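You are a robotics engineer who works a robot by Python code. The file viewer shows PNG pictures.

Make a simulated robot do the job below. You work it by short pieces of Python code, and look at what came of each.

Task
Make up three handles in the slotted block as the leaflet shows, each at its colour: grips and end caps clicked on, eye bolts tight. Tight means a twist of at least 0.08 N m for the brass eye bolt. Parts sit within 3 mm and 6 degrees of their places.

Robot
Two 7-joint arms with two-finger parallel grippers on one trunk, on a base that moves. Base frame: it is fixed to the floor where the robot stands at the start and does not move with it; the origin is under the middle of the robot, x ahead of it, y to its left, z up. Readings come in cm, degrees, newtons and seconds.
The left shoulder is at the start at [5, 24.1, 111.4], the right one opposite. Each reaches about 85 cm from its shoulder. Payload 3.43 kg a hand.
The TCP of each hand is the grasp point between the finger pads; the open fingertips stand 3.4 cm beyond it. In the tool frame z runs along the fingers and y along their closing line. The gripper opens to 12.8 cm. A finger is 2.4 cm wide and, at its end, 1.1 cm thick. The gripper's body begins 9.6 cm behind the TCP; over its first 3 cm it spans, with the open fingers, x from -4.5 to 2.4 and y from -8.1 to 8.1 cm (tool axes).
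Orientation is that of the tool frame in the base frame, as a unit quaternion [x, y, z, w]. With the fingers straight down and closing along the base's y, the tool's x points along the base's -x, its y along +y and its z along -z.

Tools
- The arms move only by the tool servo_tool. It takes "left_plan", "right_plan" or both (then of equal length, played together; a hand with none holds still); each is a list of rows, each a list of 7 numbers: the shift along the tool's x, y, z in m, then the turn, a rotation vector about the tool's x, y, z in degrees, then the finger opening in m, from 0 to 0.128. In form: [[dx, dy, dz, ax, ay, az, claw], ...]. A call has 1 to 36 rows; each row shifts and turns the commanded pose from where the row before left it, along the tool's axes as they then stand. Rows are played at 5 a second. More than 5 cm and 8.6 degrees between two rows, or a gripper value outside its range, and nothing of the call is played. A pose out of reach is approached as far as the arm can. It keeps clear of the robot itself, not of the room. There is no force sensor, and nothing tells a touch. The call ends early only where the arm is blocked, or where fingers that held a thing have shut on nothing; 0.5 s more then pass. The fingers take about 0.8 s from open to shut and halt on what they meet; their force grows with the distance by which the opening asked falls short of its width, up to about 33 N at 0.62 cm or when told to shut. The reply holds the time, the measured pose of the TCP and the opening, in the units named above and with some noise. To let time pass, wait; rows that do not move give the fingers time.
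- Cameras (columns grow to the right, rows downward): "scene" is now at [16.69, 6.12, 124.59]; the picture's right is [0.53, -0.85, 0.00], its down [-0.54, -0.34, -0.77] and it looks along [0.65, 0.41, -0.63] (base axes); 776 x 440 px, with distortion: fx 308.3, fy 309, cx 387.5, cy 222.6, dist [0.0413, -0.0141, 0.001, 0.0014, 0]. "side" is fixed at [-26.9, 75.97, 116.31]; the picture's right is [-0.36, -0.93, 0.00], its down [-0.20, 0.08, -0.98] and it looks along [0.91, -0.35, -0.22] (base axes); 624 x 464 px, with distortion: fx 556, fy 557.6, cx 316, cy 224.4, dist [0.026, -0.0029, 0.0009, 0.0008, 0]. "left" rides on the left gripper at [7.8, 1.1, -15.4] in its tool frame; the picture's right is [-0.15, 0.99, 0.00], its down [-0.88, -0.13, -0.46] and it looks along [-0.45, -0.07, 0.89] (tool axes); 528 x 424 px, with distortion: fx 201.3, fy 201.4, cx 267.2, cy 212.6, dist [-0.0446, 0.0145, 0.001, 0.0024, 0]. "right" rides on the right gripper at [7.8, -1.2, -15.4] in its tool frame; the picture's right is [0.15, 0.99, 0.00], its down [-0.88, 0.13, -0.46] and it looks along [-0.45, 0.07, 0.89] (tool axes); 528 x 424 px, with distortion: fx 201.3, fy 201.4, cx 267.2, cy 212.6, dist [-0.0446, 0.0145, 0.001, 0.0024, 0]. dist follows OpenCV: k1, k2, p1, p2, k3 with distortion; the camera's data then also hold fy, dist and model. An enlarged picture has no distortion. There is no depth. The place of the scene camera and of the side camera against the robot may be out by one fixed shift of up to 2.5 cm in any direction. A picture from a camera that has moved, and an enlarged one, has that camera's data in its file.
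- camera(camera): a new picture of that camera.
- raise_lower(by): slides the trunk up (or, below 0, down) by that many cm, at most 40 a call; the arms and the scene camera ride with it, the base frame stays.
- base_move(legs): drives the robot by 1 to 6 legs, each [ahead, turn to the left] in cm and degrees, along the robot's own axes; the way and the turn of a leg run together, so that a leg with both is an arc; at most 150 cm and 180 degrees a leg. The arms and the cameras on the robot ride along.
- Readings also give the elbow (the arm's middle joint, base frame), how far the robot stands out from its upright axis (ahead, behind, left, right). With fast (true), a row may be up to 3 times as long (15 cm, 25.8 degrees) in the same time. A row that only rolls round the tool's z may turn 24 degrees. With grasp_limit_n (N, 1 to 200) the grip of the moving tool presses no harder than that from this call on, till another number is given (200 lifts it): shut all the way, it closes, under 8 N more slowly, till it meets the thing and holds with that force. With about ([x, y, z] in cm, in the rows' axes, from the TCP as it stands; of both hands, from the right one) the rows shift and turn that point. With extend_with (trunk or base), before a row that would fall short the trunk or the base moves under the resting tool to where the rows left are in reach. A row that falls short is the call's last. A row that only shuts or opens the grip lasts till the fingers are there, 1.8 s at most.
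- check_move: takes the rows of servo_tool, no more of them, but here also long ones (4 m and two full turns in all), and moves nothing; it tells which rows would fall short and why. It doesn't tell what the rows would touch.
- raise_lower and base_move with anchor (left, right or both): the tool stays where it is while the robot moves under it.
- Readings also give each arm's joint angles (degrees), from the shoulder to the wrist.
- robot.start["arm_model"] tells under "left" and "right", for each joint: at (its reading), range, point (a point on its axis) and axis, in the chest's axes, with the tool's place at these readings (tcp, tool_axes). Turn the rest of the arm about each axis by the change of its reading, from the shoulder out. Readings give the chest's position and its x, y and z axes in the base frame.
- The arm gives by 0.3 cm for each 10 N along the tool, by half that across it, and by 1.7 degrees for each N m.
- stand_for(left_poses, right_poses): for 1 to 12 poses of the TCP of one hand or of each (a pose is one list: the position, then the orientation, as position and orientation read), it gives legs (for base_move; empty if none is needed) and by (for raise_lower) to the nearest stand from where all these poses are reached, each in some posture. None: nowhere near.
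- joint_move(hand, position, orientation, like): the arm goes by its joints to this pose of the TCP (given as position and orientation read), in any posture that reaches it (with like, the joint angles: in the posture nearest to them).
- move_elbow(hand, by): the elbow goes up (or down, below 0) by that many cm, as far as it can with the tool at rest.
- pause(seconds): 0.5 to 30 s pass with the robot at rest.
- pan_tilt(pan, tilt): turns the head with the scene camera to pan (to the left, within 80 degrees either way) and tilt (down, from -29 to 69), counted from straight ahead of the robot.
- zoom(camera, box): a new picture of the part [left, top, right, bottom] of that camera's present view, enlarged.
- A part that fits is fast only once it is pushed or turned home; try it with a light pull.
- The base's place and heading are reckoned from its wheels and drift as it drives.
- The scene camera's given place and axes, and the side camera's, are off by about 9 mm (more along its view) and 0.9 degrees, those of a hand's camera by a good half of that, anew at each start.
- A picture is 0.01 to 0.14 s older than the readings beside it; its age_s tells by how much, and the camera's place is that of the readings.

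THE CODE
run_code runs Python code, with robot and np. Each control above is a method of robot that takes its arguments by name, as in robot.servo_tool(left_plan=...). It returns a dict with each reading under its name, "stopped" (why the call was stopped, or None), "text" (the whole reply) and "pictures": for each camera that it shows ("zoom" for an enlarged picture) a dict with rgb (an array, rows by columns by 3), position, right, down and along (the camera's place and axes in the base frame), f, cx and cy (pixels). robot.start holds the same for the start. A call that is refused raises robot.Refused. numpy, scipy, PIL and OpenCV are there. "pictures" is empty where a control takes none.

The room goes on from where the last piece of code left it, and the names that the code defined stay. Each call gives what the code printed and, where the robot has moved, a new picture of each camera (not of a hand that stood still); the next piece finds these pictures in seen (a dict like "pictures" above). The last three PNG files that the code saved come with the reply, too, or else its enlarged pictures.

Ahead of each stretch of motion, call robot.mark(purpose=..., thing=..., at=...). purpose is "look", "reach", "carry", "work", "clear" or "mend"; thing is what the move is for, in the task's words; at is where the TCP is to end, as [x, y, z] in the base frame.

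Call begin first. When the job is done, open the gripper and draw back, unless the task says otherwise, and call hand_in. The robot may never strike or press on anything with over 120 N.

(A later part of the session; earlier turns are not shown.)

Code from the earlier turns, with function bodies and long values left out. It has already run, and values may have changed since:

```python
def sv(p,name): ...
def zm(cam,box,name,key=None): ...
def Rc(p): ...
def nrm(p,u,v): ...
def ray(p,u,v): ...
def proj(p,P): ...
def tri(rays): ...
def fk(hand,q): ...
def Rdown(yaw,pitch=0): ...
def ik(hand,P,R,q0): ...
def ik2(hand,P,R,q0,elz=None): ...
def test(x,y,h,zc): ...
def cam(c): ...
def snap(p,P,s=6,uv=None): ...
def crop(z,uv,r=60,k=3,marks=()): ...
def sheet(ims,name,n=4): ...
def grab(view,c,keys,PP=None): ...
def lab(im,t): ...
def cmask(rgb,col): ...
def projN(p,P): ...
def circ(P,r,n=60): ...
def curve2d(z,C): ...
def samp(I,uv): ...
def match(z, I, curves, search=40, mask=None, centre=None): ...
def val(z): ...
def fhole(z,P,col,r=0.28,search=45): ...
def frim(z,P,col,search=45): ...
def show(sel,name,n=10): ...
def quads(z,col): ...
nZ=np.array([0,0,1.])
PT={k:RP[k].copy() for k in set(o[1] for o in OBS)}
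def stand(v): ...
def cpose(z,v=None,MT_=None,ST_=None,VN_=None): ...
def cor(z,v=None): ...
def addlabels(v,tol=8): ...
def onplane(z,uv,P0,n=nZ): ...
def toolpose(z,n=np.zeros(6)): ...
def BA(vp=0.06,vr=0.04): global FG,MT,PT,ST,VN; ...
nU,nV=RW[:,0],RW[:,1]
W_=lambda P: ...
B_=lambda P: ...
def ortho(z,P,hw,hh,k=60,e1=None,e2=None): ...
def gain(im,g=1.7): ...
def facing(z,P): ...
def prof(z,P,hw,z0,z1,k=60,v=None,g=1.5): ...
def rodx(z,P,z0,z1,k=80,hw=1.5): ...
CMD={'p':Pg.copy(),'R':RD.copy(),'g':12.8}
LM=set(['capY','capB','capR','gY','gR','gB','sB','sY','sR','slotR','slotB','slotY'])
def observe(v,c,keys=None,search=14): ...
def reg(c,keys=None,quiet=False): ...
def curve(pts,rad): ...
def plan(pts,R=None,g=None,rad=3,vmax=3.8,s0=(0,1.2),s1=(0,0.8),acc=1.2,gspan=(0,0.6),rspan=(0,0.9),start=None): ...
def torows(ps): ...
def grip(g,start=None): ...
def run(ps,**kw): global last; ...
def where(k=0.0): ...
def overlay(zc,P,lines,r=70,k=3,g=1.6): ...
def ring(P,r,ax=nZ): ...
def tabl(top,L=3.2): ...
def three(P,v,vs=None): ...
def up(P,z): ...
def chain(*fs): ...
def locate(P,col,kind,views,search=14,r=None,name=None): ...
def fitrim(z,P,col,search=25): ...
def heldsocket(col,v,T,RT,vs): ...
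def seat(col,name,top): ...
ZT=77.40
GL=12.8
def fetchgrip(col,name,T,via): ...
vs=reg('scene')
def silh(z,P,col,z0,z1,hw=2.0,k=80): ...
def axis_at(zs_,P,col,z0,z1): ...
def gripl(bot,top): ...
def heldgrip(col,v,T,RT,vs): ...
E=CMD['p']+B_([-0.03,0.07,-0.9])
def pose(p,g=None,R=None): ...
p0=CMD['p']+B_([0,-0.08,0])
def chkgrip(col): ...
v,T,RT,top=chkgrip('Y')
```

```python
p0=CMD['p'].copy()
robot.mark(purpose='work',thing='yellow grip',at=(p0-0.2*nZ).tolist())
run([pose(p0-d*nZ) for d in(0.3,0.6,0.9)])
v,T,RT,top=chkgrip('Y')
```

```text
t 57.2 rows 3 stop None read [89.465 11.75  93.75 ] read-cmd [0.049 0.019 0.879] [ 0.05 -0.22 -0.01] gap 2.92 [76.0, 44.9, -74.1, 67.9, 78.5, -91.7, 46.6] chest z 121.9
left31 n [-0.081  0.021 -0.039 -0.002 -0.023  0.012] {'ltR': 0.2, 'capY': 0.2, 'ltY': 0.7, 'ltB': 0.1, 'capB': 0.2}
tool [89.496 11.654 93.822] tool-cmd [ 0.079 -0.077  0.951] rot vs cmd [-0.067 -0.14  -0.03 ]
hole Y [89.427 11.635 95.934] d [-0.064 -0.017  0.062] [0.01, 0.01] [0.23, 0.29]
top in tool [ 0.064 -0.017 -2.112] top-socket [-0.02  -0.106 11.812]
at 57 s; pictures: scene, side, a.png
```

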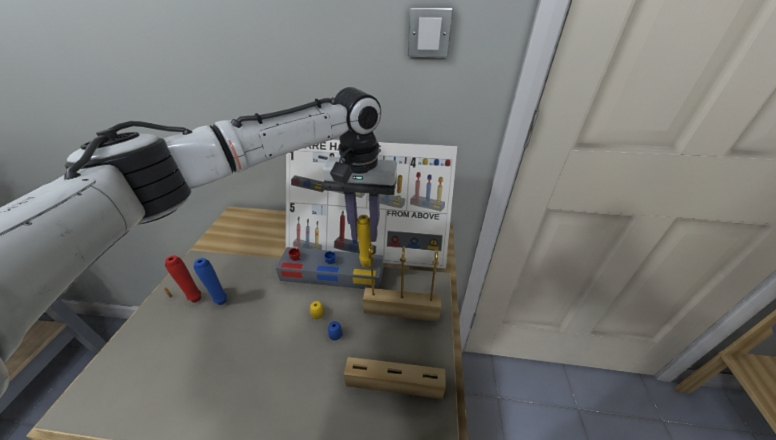

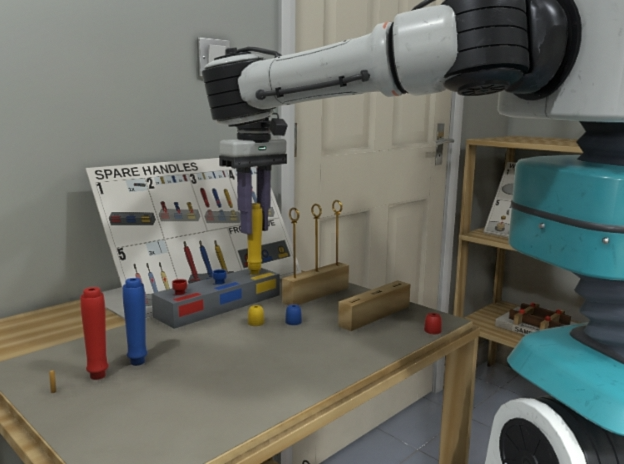

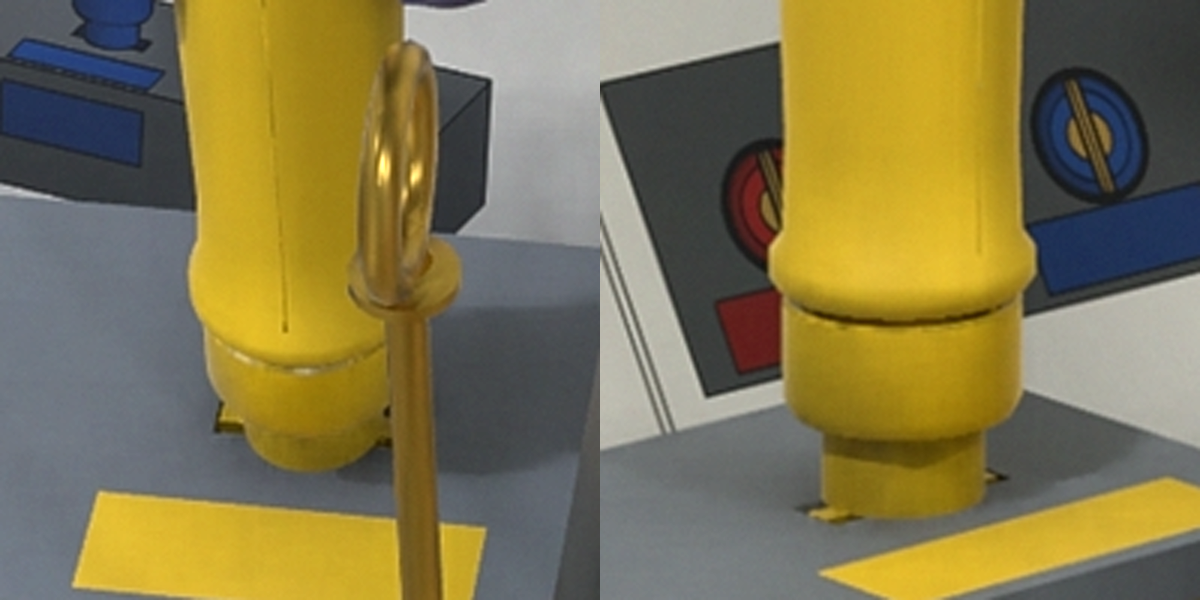

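```python
zseat=T[2];p0=up(CMD['p'],zseat)
robot.mark(purpose='work',thing='yellow grip',at=(p0+0.45*nZ).tolist())
run([pose(p0+d*nZ) for d in(-0.3,0.15,0.45)])
v,T,RT,top=chkgrip('Y')
```

```text
t 58.2 rows 3 stop None read [89.423 11.803 94.22 ] read-cmd [ 0.007  0.072 -0.052] [ 0.14 -0.09 -0.01] gap 2.92 [76.4, 45.4, -73.7, 68.7, 78.7, -92.5, 46.8] chest z 121.86
left32 n [-0.075 -0.018  0.014  0.011 -0.032  0.006] {'ltR': 0.1, 'capY': 0.2, 'ltB': 0.2, 'capB': 0.1}
tool [89.503 11.723 94.266] tool-cmd [ 0.086 -0.008 -0.006] rot vs cmd [ 0.028 -0.049 -0.01 ]
hole Y [89.43  11.71  96.384] d [-0.071 -0.014  0.068] [0.0, 0.0] [0.24, 0.29]
top in tool [ 0.071 -0.014 -2.118] top-socket [-0.016 -0.031 12.263]
at 58 s; pictures: scene, left, side, a.png
```

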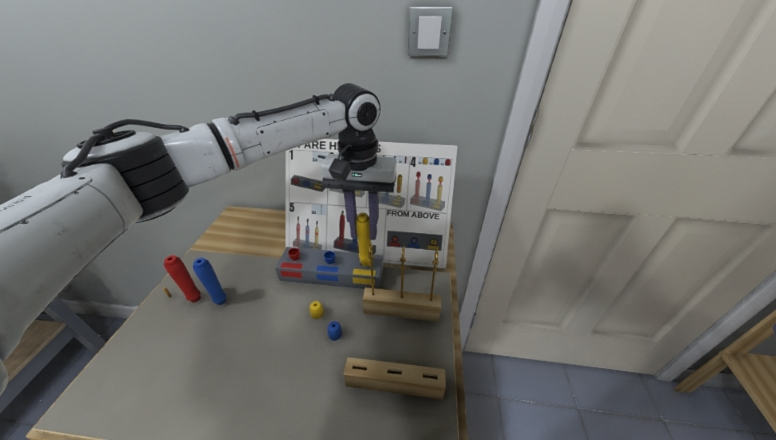

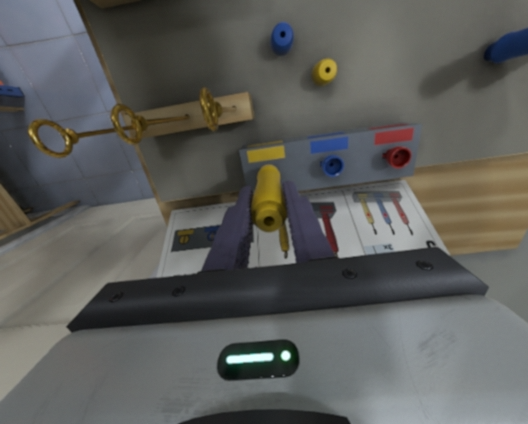

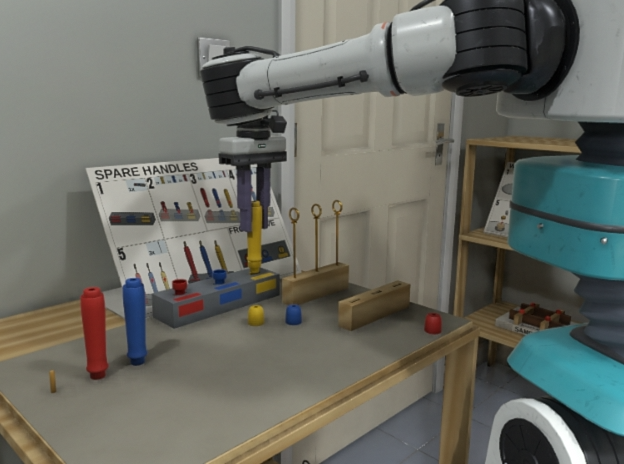

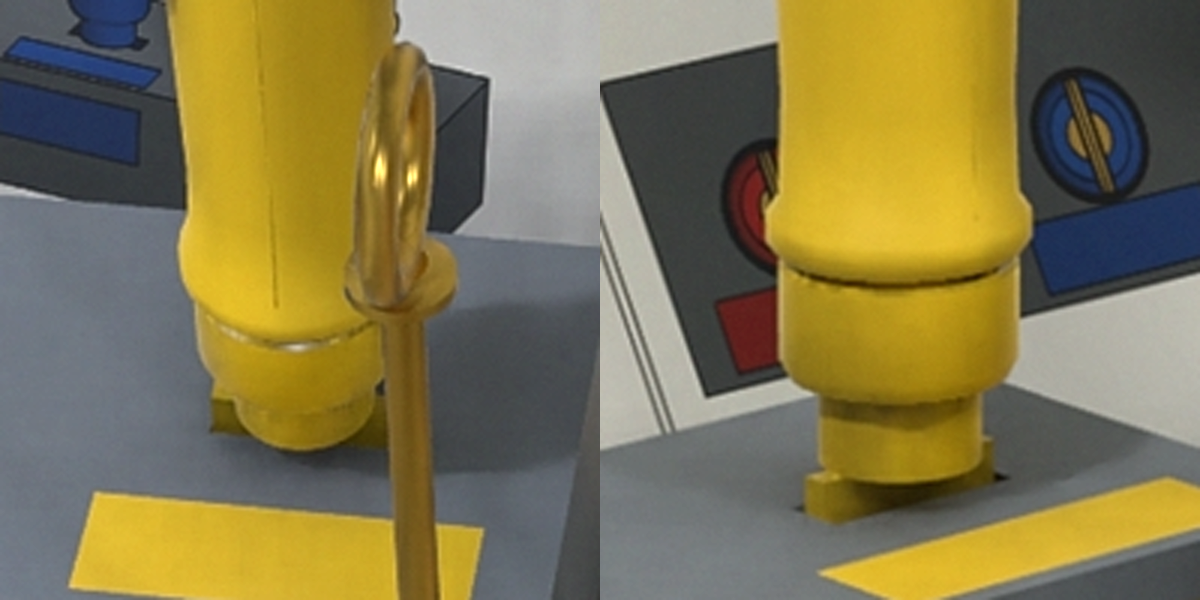

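```python
robot.mark(purpose='clear',thing='yellow grip',at=p0.tolist())
run([pose(p0+0.1*nZ),pose(p0-0.08*nZ),pose(p0-0.08*nZ,4.3)])
G=PT['gB']-2.0*nZ
robot.mark(purpose='reach',thing='blue grip',at=G.tolist())
run(plan([up(CMD['p'],102.3),B_([86,22,102]),up(G,98),up(G,95)],rad=[2.5,5,2.5],s1=(1,0.9)))
v,T,RT=where();print('grip in tool',RT.T@(PT['gB']-T));vs=reg('scene')
PT['tY']=locate(PT['kY']+11.8*nZ,'Y','hole',[('scene',vs),('side','side0')],30,0.42)
assert np.linalg.norm((PT['gB']-T)[:2])<0.2
def fetchgrip(col,name,T,via):
    G=CMD['p']+(PT['g'+col]-2.0*nZ-(T+CMD['p'])/2)
    robot.mark(purpose='reach',thing=name,at=G.tolist())
    run(chain(lambda s:plan([G],vmax=2,s1=(1,1.0),start=s),lambda s:grip(0,s)),grasp_limit_n=200);LM.discard('g'+col)
    H=PT['k'+col]+(0.4+GL-2.0)*nZ
    robot.mark(purpose='carry',thing=name,at=H.tolist())
    run(plan(via+[up(H,97.5),H],rad=[3]+[5]*(len(via)-1)+[1.5],s0=(2,1.1),s1=(0.5,0.6)))
fetchgrip('B','blue grip',T,[up(PT['gB'],97.5)])
v,T,RT=where();vs=reg('scene');top=heldgrip('B',v,T,RT,vs)
```

```text
t 59.2 rows 3 stop None read [89.423 11.803 93.89 ] read-cmd [0.007 0.072 0.148] [ 0.05 -0.22 -0.12] gap 4.36 [75.9, 45.3, -73.7, 68.7, 78.5, -91.9, 46.9] chest z 121.87
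t 62.4 rows 14 stop None read [79.03  42.835 94.99 ] read-cmd [ 0.092  0.148 -0.01 ] [-0.06 -0.25 -0.01] gap 4.36 [67.0, 96.0, -75.0, 92.0, 92.1, -81.9, 21.3] chest z 121.62
left33 n [ 0.052 -0.063 -0.047 -0.012  0.024 -0.054] {'lfR': 0.3, 'gB': 0.1, 'capY': 0.1, 'ltY': 0.1, 'gR': 0.2, 'ltB': 0.2, 'lfB': 0.2, 'capB': 0.2}
tool [78.972 42.741 94.954] tool-cmd [ 0.034  0.053 -0.046] rot vs cmd [ 0.107 -0.065 -0.032]
grip in tool [ 0.039 -0.044  4.754]
scene34 n [-0.003 -0.015 -0.013 -0.     0.013 -0.002] {'lfR': 0.2, 'ltR': 0.6, 'gB': 0.3, 'capY': 0.2, 'gR': 0.3, 'lfB': 0.2, 'ltB': 0.7, 'capB': 0.3}
hole Y [89.483 11.763 95.885] d [ 0.037  0.022 -0.036] [0.01, 0.01] [0.49, 0.39]
t 64.5 rows 6 stop None read [78.886 42.714 88.3  ] read-cmd [-0.035  0.053  0.077] [-0.09 -0.14 -0.01] gap 2.93 [61.0, 92.9, -80.4, 89.3, 91.7, -70.5, 21.3] chest z 121.62
t 67.7 rows 14 stop None read [89.639 20.289 95.41 ] read-cmd [0.193 0.116 0.091] [-0.09 -0.14 -0.01] gap 2.93 [75.8, 56.7, -72.7, 72.9, 80.9, -92.7, 39.9] chest z 121.86
left35 n [-0.047 -0.103 -0.026  0.023  0.005 -0.043] {'ltR': 0.1, 'capY': 0.2, 'ltB': 0.1, 'capB': 0.1}
tool [89.559 20.235 95.428] tool-cmd [0.112 0.063 0.109] rot vs cmd [ 0.049 -0.084  0.016]
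scene36 n [ 0.006 -0.009 -0.006  0.004  0.004 -0.005] {'lfR': 0.2, 'ltR': 0.1, 'capY': 0.2, 'gR': 0.1, 'lfB': 0.1, 'ltB': 0.4, 'capB': 0.2}
hole B [89.526 20.222 97.316] d [-0.03  -0.015 -0.113] [0.01, 0.01] [0.27, 0.29, 0.13]
top in tool [ 0.03  -0.015 -1.887]
axis-socket 0.05 [0.118 0.066 0.597] [2.17, 2.07]
axis-socket 1.2 [0.088 0.083 1.797] [2.94, 2.9]
axis-socket 3 [0.075 0.082 3.897] [2.59, 2.58]
axis-socket 5 [0.078 0.074 5.897] [2.72, 2.72]
top-socket [ 0.079  0.049 13.197]
at 68 s; pictures: scene, left, side, b.png, a.png
```

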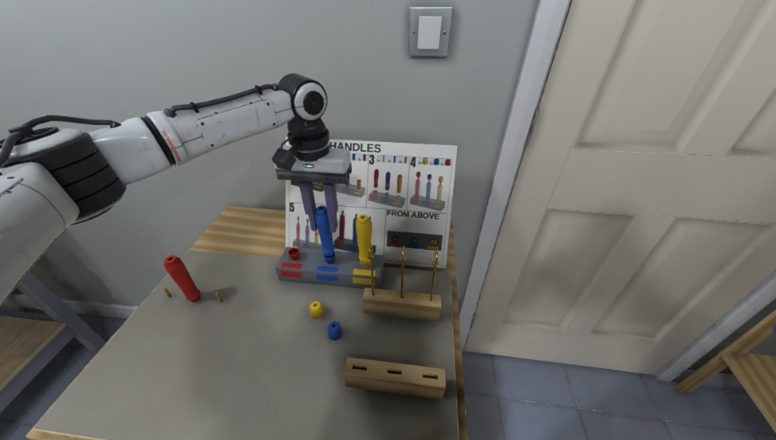

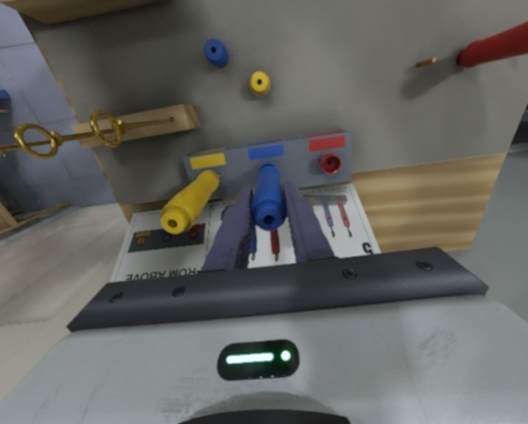

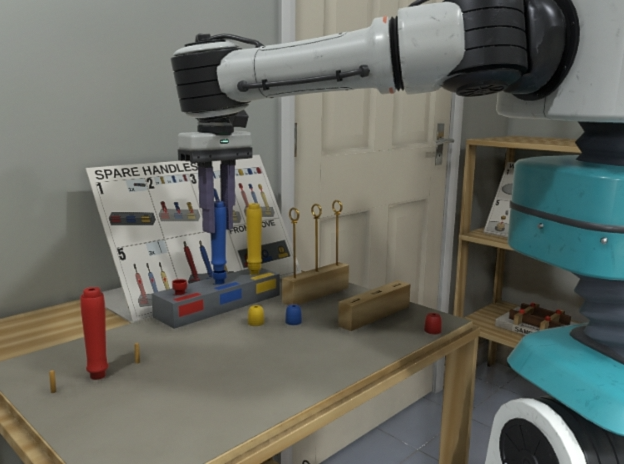

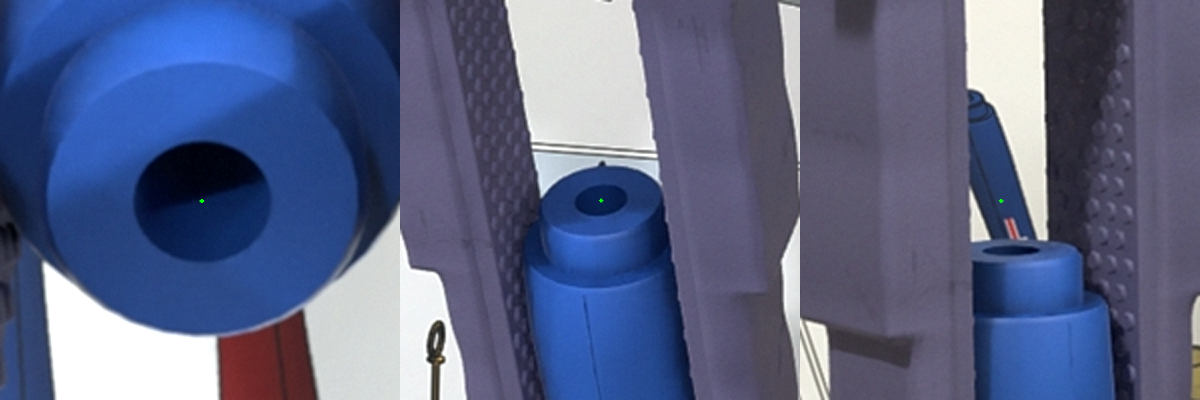

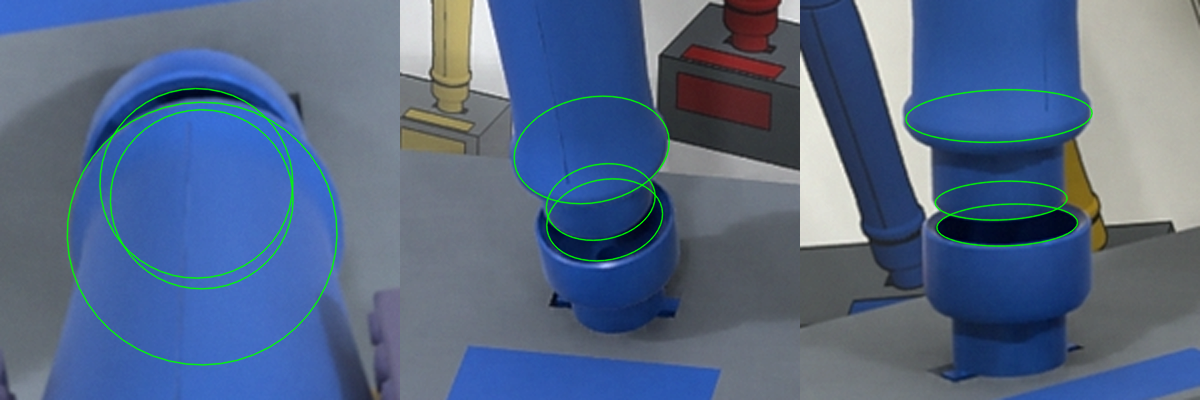

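```python
def pressgrip(col,name,d,top,T):
    global p0
    h=top[2]-PT['k'+col][2]-11.81;p1=CMD['p']+d;zseat=T[2]-h;p0=up(p1,zseat)
    robot.mark(purpose='work',thing=name,at=p0.tolist())
    run([pose(p0+a*nZ) for a in(h-0.2,0.9,0.6,0.25,-0.05)])
    v,T,RT,top=chkgrip(col);assert top[2]-PT['k'+col][2]<12.1
    run([pose(p0+a*nZ) for a in(-0.35,-0.65,-0.95,-0.95,-0.3,0.15,0.45)])
    return chkgrip(col)
v,T,RT,top=pressgrip('B','blue grip',B_([-0.08,-0.05,0]),top,T)
```

```text
t 69.2 rows 5 stop None read [89.374 20.191 93.97 ] read-cmd [ 0.007  0.068 -0.021] [-0.04 -0.36 -0.01] gap 2.93 [74.2, 56.9, -72.8, 73.5, 80.4, -90.8, 40.3] chest z 121.84
left37 n [ 0.007 -0.043 -0.07  -0.001  0.006 -0.02 ] {'ltR': 0.4, 'capY': 0.1, 'ltY': 0.5, 'capB': 0.2}
tool [89.45  20.136 94.035] tool-cmd [0.083 0.013 0.044] rot vs cmd [ 0.073 -0.306 -0.012]
hole B [89.392 20.124 95.957] d [-0.047 -0.014 -0.129] [0.0, 0.0] [0.28, 0.29]
top in tool [ 0.048 -0.014 -1.922] top-socket [-0.055 -0.048 11.838]
t 70.8 rows 7 stop None read [89.368 20.249 94.56 ] read-cmd [0.001 0.126 0.069] [-0.06 -0.25  0.1 ] gap 2.93 [74.5, 56.7, -72.3, 73.3, 80.4, -91.8, 40.2] chest z 121.85
left38 n [ 0.09   0.019 -0.    -0.005  0.004  0.015] {'ltR': 0.3, 'capY': 0.2, 'ltY': 0.3, 'ltB': 0.4, 'capB': 0.1}
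tool [89.455 20.101 94.564] tool-cmd [ 0.088 -0.022  0.073] rot vs cmd [-0.05  -0.194 -0.008]
hole B [89.391 20.093 96.48 ] d [-0.057 -0.007 -0.135] [0.01, 0.01] [0.28, 0.29]
top in tool [ 0.058 -0.007 -1.915] top-socket [-0.056 -0.08  12.361]
at 71 s; pictures: scene, left, side, a.png
```

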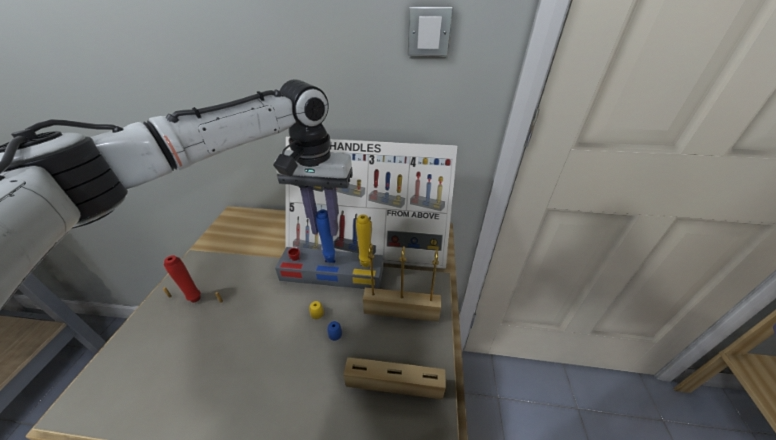

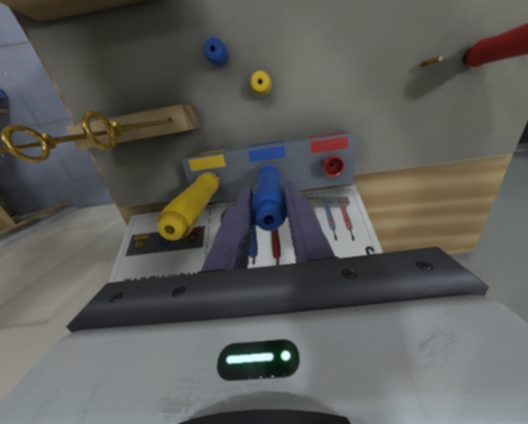

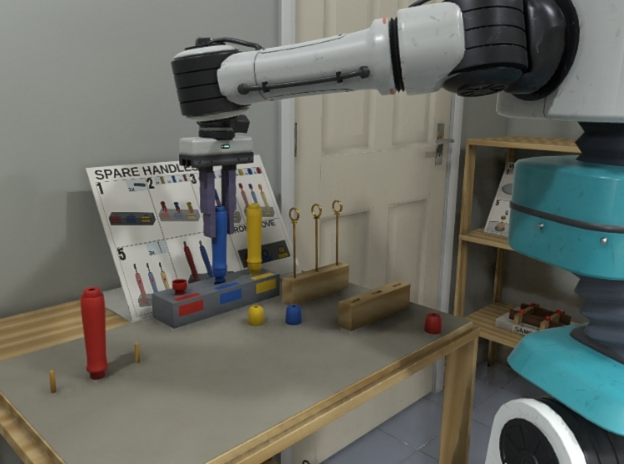

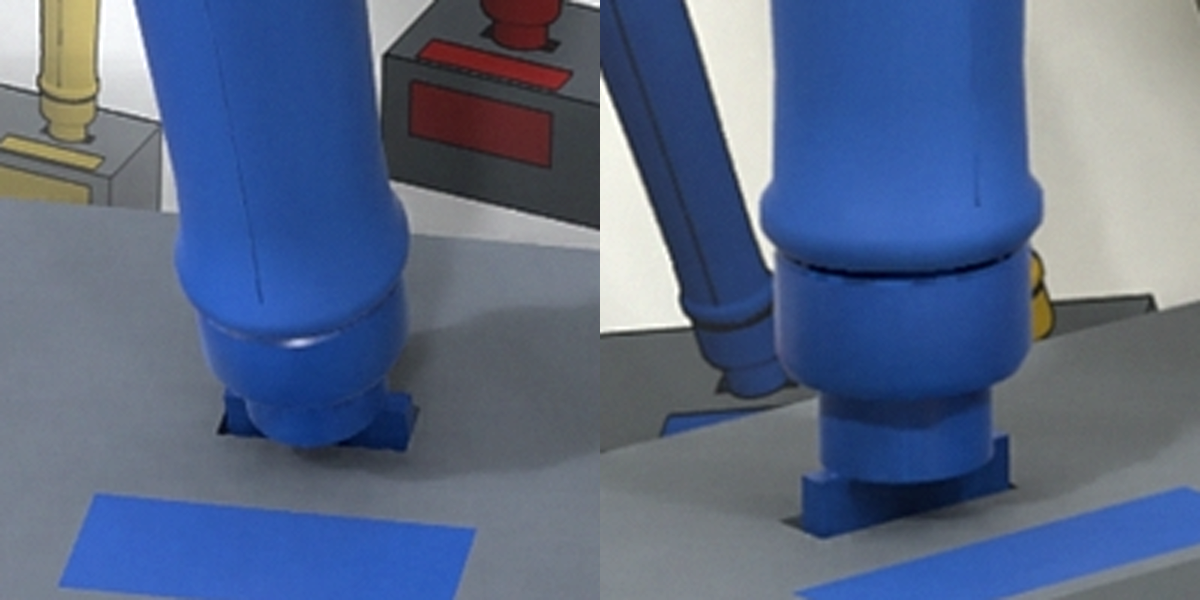

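```python
robot.mark(purpose='clear',thing='blue grip',at=p0.tolist())
p0=p0+B_([0.04,0.06,0])
run([pose(p0+0.1*nZ),pose(p0-0.12*nZ),pose(p0-0.12*nZ,4.3)])
CMD['p']+=B_([0.05,0,0.04])
G=PT['gR']-2.0*nZ
robot.mark(purpose='reach',thing='red grip',at=G.tolist())
run(plan([up(CMD['p'],102.3),B_([86,29,102]),up(G,98),up(G,95)],rad=[2.5,5,2.5],s1=(1,0.9)))
v,T,RT=where();print('grip in tool',RT.T@(PT['gR']-T));vs=reg('scene')
PT['tB']=locate(PT['kB']+11.8*nZ,'B','hole',[('scene',vs),('side','side0')],30,0.42)
assert np.linalg.norm((PT['gR']-T)[:2])<0.2
fetchgrip('R','red grip',T,[up(PT['gR'],97.5)])
v,T,RT=where();vs=reg('scene');top=heldgrip('R',v,T,RT,vs)
```

```text
t 71.9 rows 3 stop None read [89.427 20.354 93.9  ] read-cmd [ 0.02   0.171 -0.021] [-0.09 -0.14  0.1 ] gap 4.33 [73.9, 56.5, -72.3, 72.8, 80.3, -91.2, 40.0] chest z 121.86
t 75.1 rows 14 stop None read [78.9   48.751 94.99 ] read-cmd [-0.029  0.071 -0.01 ] [ 0.02 -0.11  0.1 ] gap 4.33 [66.8, 98.5, -76.7, 83.9, 94.5, -80.6, 10.5] chest z 121.85
left39 n [ 0.035 -0.064 -0.082  0.042 -0.012 -0.005] {'ltR': 0.1, 'lfR': 0.4, 'capY': 0.3, 'ltY': 0.2, 'gR': 0.2, 'ltB': 0.4, 'lfB': 0.1, 'capB': 0.3}
tool [78.845 48.636 94.971] tool-cmd [-0.083 -0.044 -0.029] rot vs cmd [ 0.106 -0.037 -0.006]
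grip in tool [-0.08   0.053  4.771]
scene40 n [-0.    -0.01  -0.004  0.002  0.011  0.004] {'lfR': 0.2, 'ltR': 0.4, 'capY': 0.2, 'gR': 0.1, 'lfB': 0.2, 'ltB': 0.7, 'capB': 0.2}
hole B [89.457 20.172 95.911] d [ 0.01  -0.001 -0.008] [0.0, 0.0] [0.45, 0.4]
t 77.4 rows 6 stop None read [79.025 48.759 88.26 ] read-cmd [0.055 0.058 0.045] [ 0.02 -0.11  0.1 ] gap 2.96 [61.3, 95.2, -83.1, 80.8, 96.4, -68.9, 9.7] chest z 121.85
t 80.5 rows 13 stop None read [89.521 28.742 95.34 ] read-cmd [0.022 0.06  0.028] [ 0.02 -0.11  0.1 ] gap 2.96 [77.5, 66.4, -76.6, 72.4, 84.7, -90.2, 30.5] chest z 121.6
left41 n [ 0.049 -0.037 -0.029  0.009  0.012 -0.006] {'ltR': 0.1, 'capY': 0.1, 'ltY': 0.1, 'ltB': 0.2, 'capB': 0.1}
tool [89.491 28.685 95.391] tool-cmd [-0.008  0.003  0.079] rot vs cmd [ 0.04  -0.013 -0.026]
scene42 n [-0.005 -0.007  0.023 -0.002  0.007  0.008] {'lfR': 0.1, 'ltR': 0.2, 'capY': 0.1, 'lfB': 0.2, 'ltB': 0.3, 'capB': 0.1}
hole R [89.531 28.678 97.303] d [ 0.04  -0.008 -0.087] [0.0, 0.01, 0.01] [0.24, 0.29, 0.29]
top in tool [-0.04  -0.008 -1.913]
axis-socket 0.05 [-0.015  0.05   0.591] [2.12, 2.07]
axis-socket 1.2 [0.02  0.029 1.791] [2.89, 2.9]
axis-socket 3 [0.028 0.019 3.891] [2.58, 2.58]
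axis-socket 5 [-0.203 -0.121  5.891] [2.69, 3.18]
top-socket [ 0.032 -0.004 13.191]
at 80 s; pictures: scene, left, side, b.png, a.png
```

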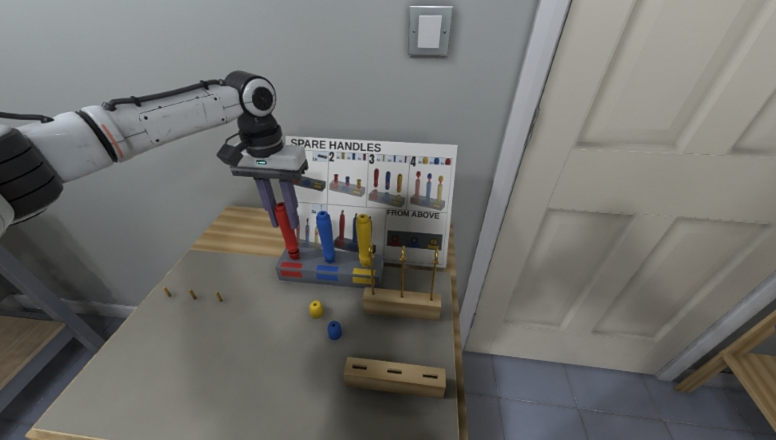

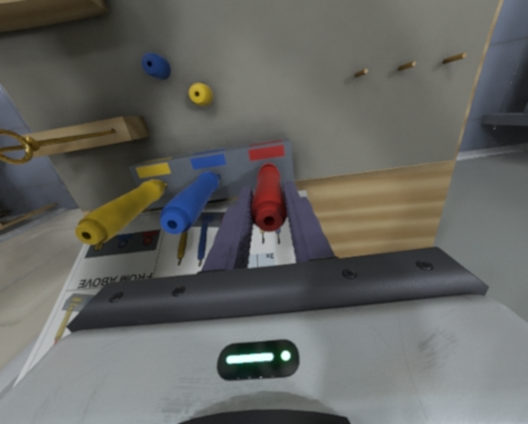

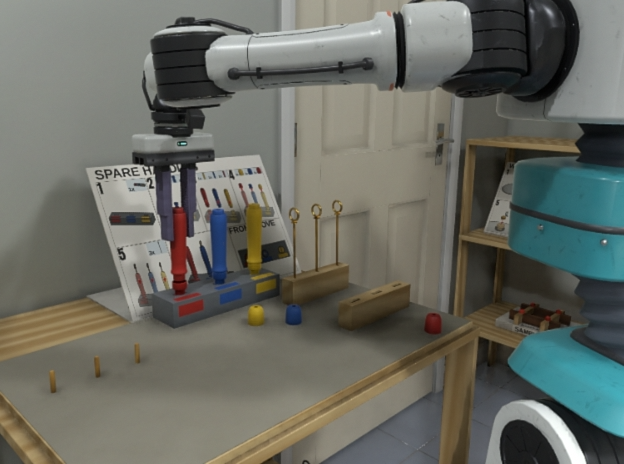

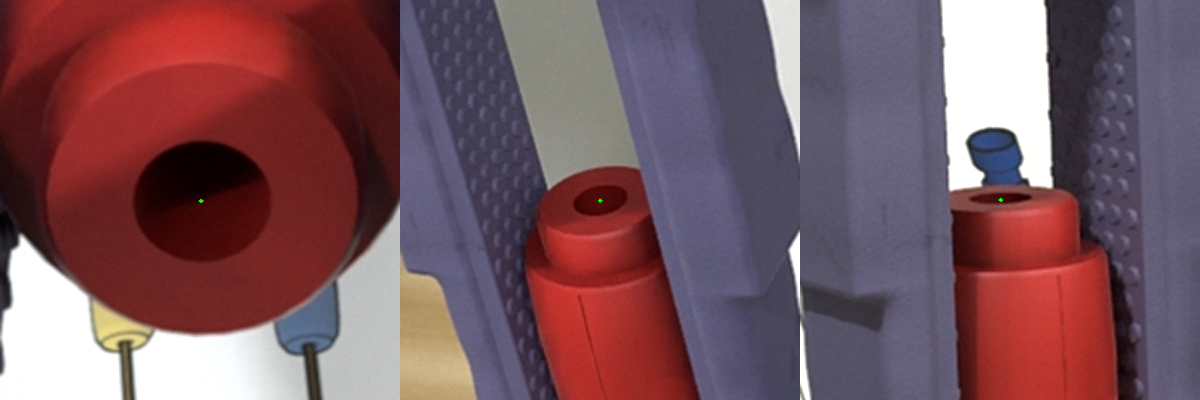

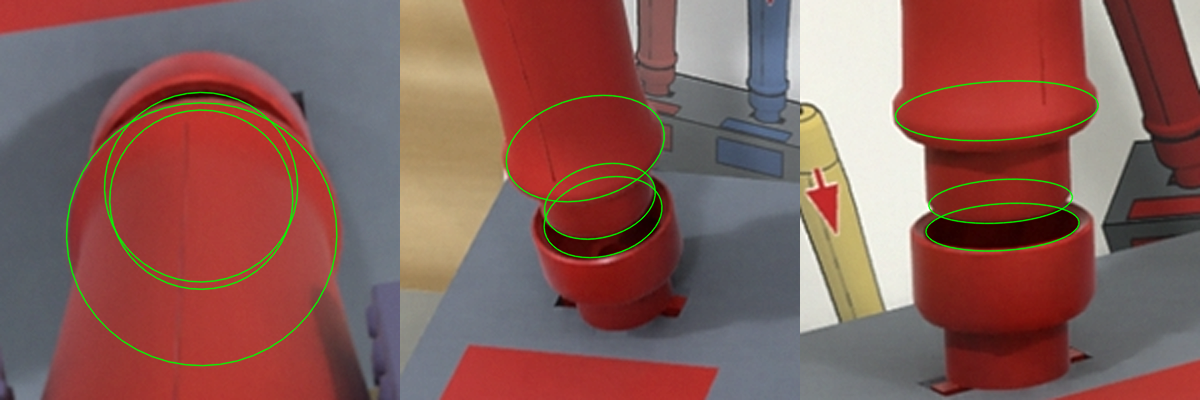

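```python
v,T,RT,top=pressgrip('R','red grip',B_([-0.01,-0.02,0]),top,T)
```

```text
t 81.7 rows 5 stop None read [89.508 28.715 94.15 ] read-cmd [0.019 0.052 0.19 ] [ 0.02 -0.11  0.1 ] gap 2.96 [75.9, 66.2, -76.8, 72.0, 84.5, -88.4, 30.4] chest z 121.61
left43 n [-0.006 -0.099 -0.008  0.038  0.02  -0.028] {'ltR': 0.1, 'capY': 0.3, 'ltY': 0.3, 'capB': 0.1}
tool [89.481 28.673 94.107] tool-cmd [-0.008  0.01   0.148] rot vs cmd [ 0.04  -0.112 -0.022]
hole R [89.511 28.665 96.027] d [ 0.034 -0.009 -0.13 ] [0.0, 0.0] [0.26, 0.3]
top in tool [-0.034 -0.009 -1.92 ] top-socket [ 0.012 -0.017 11.915]
t 83.4 rows 7 stop None read [89.473 28.687 94.47 ] read-cmd [-0.016  0.024  0.01 ] [ 0.02 -0.11  0.1 ] gap 2.96 [76.1, 66.3, -76.2, 72.3, 84.4, -89.1, 30.6] chest z 121.59
left44 n [ 0.08   0.107  0.041 -0.036  0.037 -0.019] {'ltR': 0.2, 'capY': 0.3, 'ltY': 0.1, 'capB': 0.2}
tool [89.456 28.654 94.528] tool-cmd [-0.033 -0.008  0.068] rot vs cmd [ 0.074 -0.105 -0.032]
hole R [89.488 28.646 96.445] d [ 0.036 -0.01  -0.133] [0.0, 0.0] [0.26, 0.29]
top in tool [-0.036 -0.01  -1.917] top-socket [-0.011 -0.036 12.333]
at 83 s; pictures: scene, left, side, a.png
```

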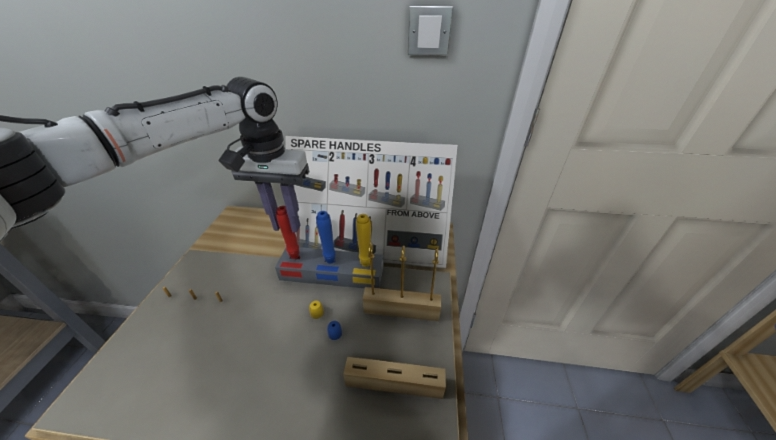

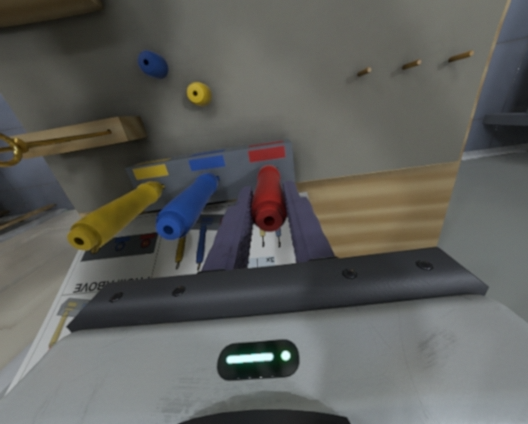

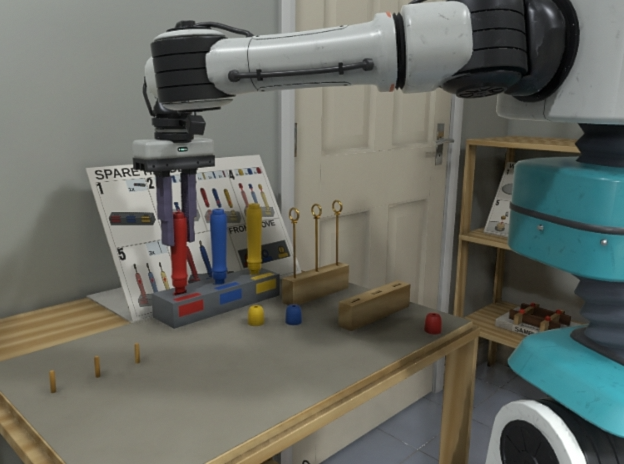

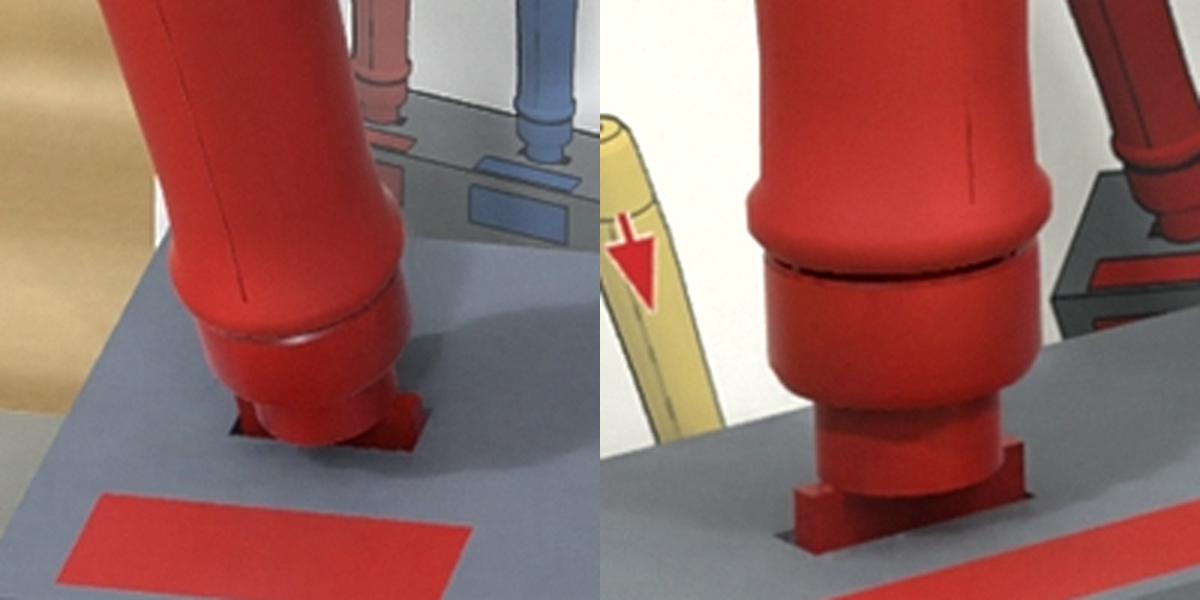

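```python
robot.mark(purpose='clear',thing='red grip',at=p0.tolist())
p0=p0+B_([0.0,0.05,0])
run([pose(p0+0.1*nZ),pose(p0-0.12*nZ),pose(p0-0.12*nZ,4.8)])
G=up(PT['capY'],ZT+0.5+3.4)
robot.mark(purpose='reach',thing='yellow end cap',at=G.tolist())
run(plan([CMD['p']-7*nU,up(G,88),G],rad=[3.5,2.5],s1=(2,0.9)))
v,T,RT=where();off=RT.T@(PT['capY']-T);print('cap in tool',off)
z=snap(cor(cam('side'),'side0'),G+8*nZ,3);sv(z,'a.png')
```

```text
t 84.3 rows 3 stop None read [89.542 28.908 93.91 ] read-cmd [0.053 0.196 0.02 ] [ 0.02 -0.11  0.1 ] gap 4.84 [75.5, 66.2, -76.3, 72.1, 84.4, -88.4, 30.5] chest z 121.6
t 86.7 rows 10 stop None read [78.356 20.79  81.39 ] read-cmd [0.017 0.178 0.09 ] [ 0.14 -0.09 -0.01] gap 4.84 [60.3, 66.9, -83.1, 96.3, 75.8, -71.0, 56.3] chest z 121.73
left45 n [ 0.067  0.011  0.024 -0.003  0.011  0.002] {'capB': 0.0}
tool [78.43  20.597 81.309] tool-cmd [ 0.091 -0.014  0.009] rot vs cmd [ 0.024 -0.035 -0.09 ]
cap in tool [0.091 0.015 0.921]
at 87 s; pictures: scene, left, side, a.png
```

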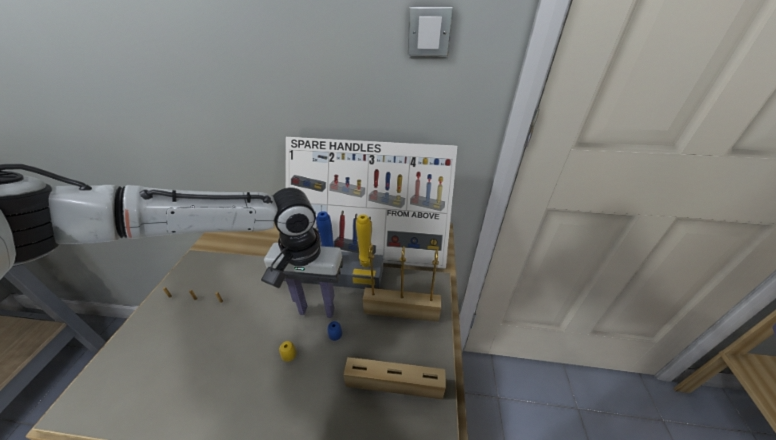

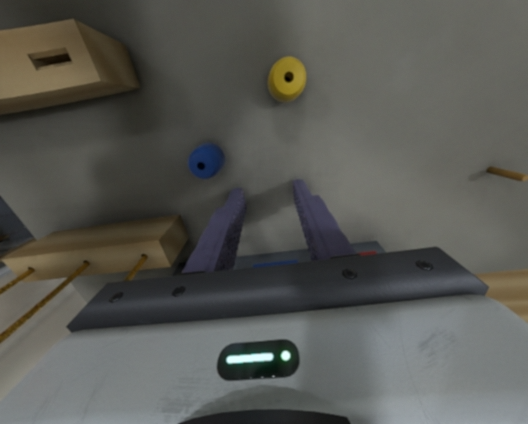

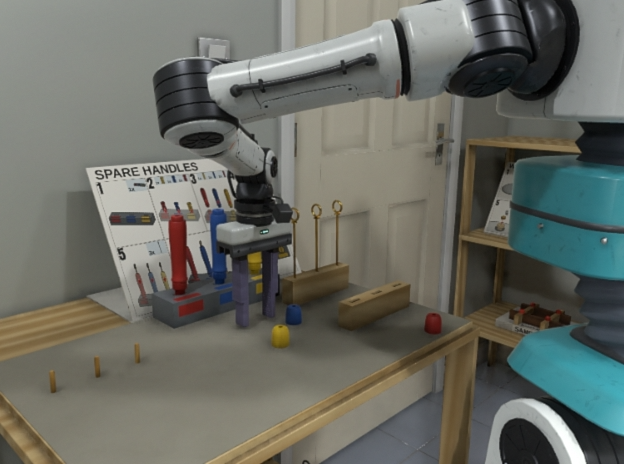

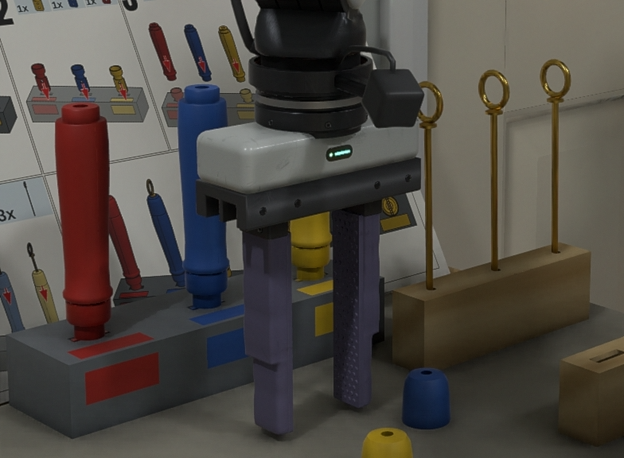

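```python
LM.discard('capY');vs=reg('scene')
P=onplane(cor(cam('scene'),vs),(287,345),PT['capY'])
P=locate(P,'Y','hole',[('left',v),('scene',vs),('side','side0')],30,0.32,'a.png');print(W_(P-PT['capY']));PT['capY']=P;LM.add('capY')
vr=reg('right')
locate(PT['capB'],'B','hole',[('left',v),('scene',vs),('side','side0')],30,0.32)
locate(PT['capR'],'R','hole',[('right',vr),('side','side0')],30,0.32)
locate(PT['tB'],'B','hole',[('scene',vs),('side','side0')],30,0.42);
```

```text
scene46 n [ 0.001 -0.008  0.003  0.006  0.001  0.001] {'capB': 0.0}
hole Y [68.974 23.286 80.375] d [-0.202  0.155 -0.013] [0.01, 0.01, 0.0] [0.34, 0.47, 0.43]
[-9.365  2.674 -0.013]
right47 n [ 0.003 -0.052 -0.    -0.032  0.036 -0.066] {'capY': 0.6, 'capR': 0.2, 'ltB': 0.1, 'lfB': 0.7, 'capB': 0.0}
hole B [74.109 15.543 80.385] d [0.001 0.001 0.002] [0.0, 0.0, 0.0] [0.32, 0.35, 0.36]
hole R [55.008  0.746 80.381] d [ 0.006  0.01  -0.011] [0.0, 0.0] [0.42, 0.32]
hole B [89.459 20.173 95.914] d [0.002 0.001 0.003] [0.01, 0.01] [0.44, 0.38]
at 87 s; pictures: a.png
```

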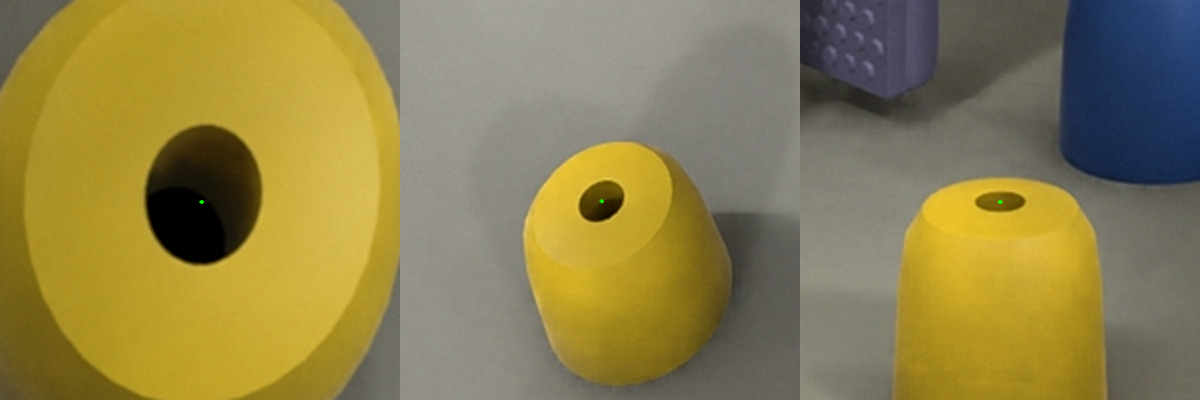

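```python
G=up(PT['capY'],ZT+0.5+3.4)
robot.mark(purpose='mend',thing='yellow end cap',at=G.tolist())
run(plan([CMD['p']+B_([-0.8,0.5,4.8]),up(G,86.2),G],rad=[2.5,2.2],s1=(2,0.9)))
v,T,RT=where();vs=reg('scene')
P=locate(PT['capY'],'Y','hole',[('left',v),('scene',vs),('side','side0')],30,0.32);off=RT.T@(P-T);print('cap in tool',off)
```

```text
t 88.7 rows 8 stop None read [69.027 23.385 81.35 ] read-cmd [0.053 0.1   0.05 ] [ 0.11  0.02 -0.01] gap 4.84 [53.6, 79.4, -84.4, 117.5, 69.1, -66.7, 67.2] chest z 121.73
left48 n [-0.058  0.01   0.001 -0.002 -0.01  -0.   ] {'capY': 0.0}
tool [69.003 23.279 81.393] tool-cmd [ 0.029 -0.007  0.093] rot vs cmd [ 0.095 -0.05  -0.134]
scene49 n [-0.005 -0.001  0.04  -0.003  0.007  0.014] {'capY': 0.2, 'lfB': 0.2, 'ltB': 0.2, 'capB': 0.2}
hole Y [68.963 23.285 80.384] d [-0.011 -0.001  0.009] [0.0, 0.0, 0.0] [0.29, 0.36, 0.36]
cap in tool [0.041 0.008 1.009]
at 89 s; pictures: scene, left, side, 894_zoom.png, 896_zoom.png, 898_zoom.png
```

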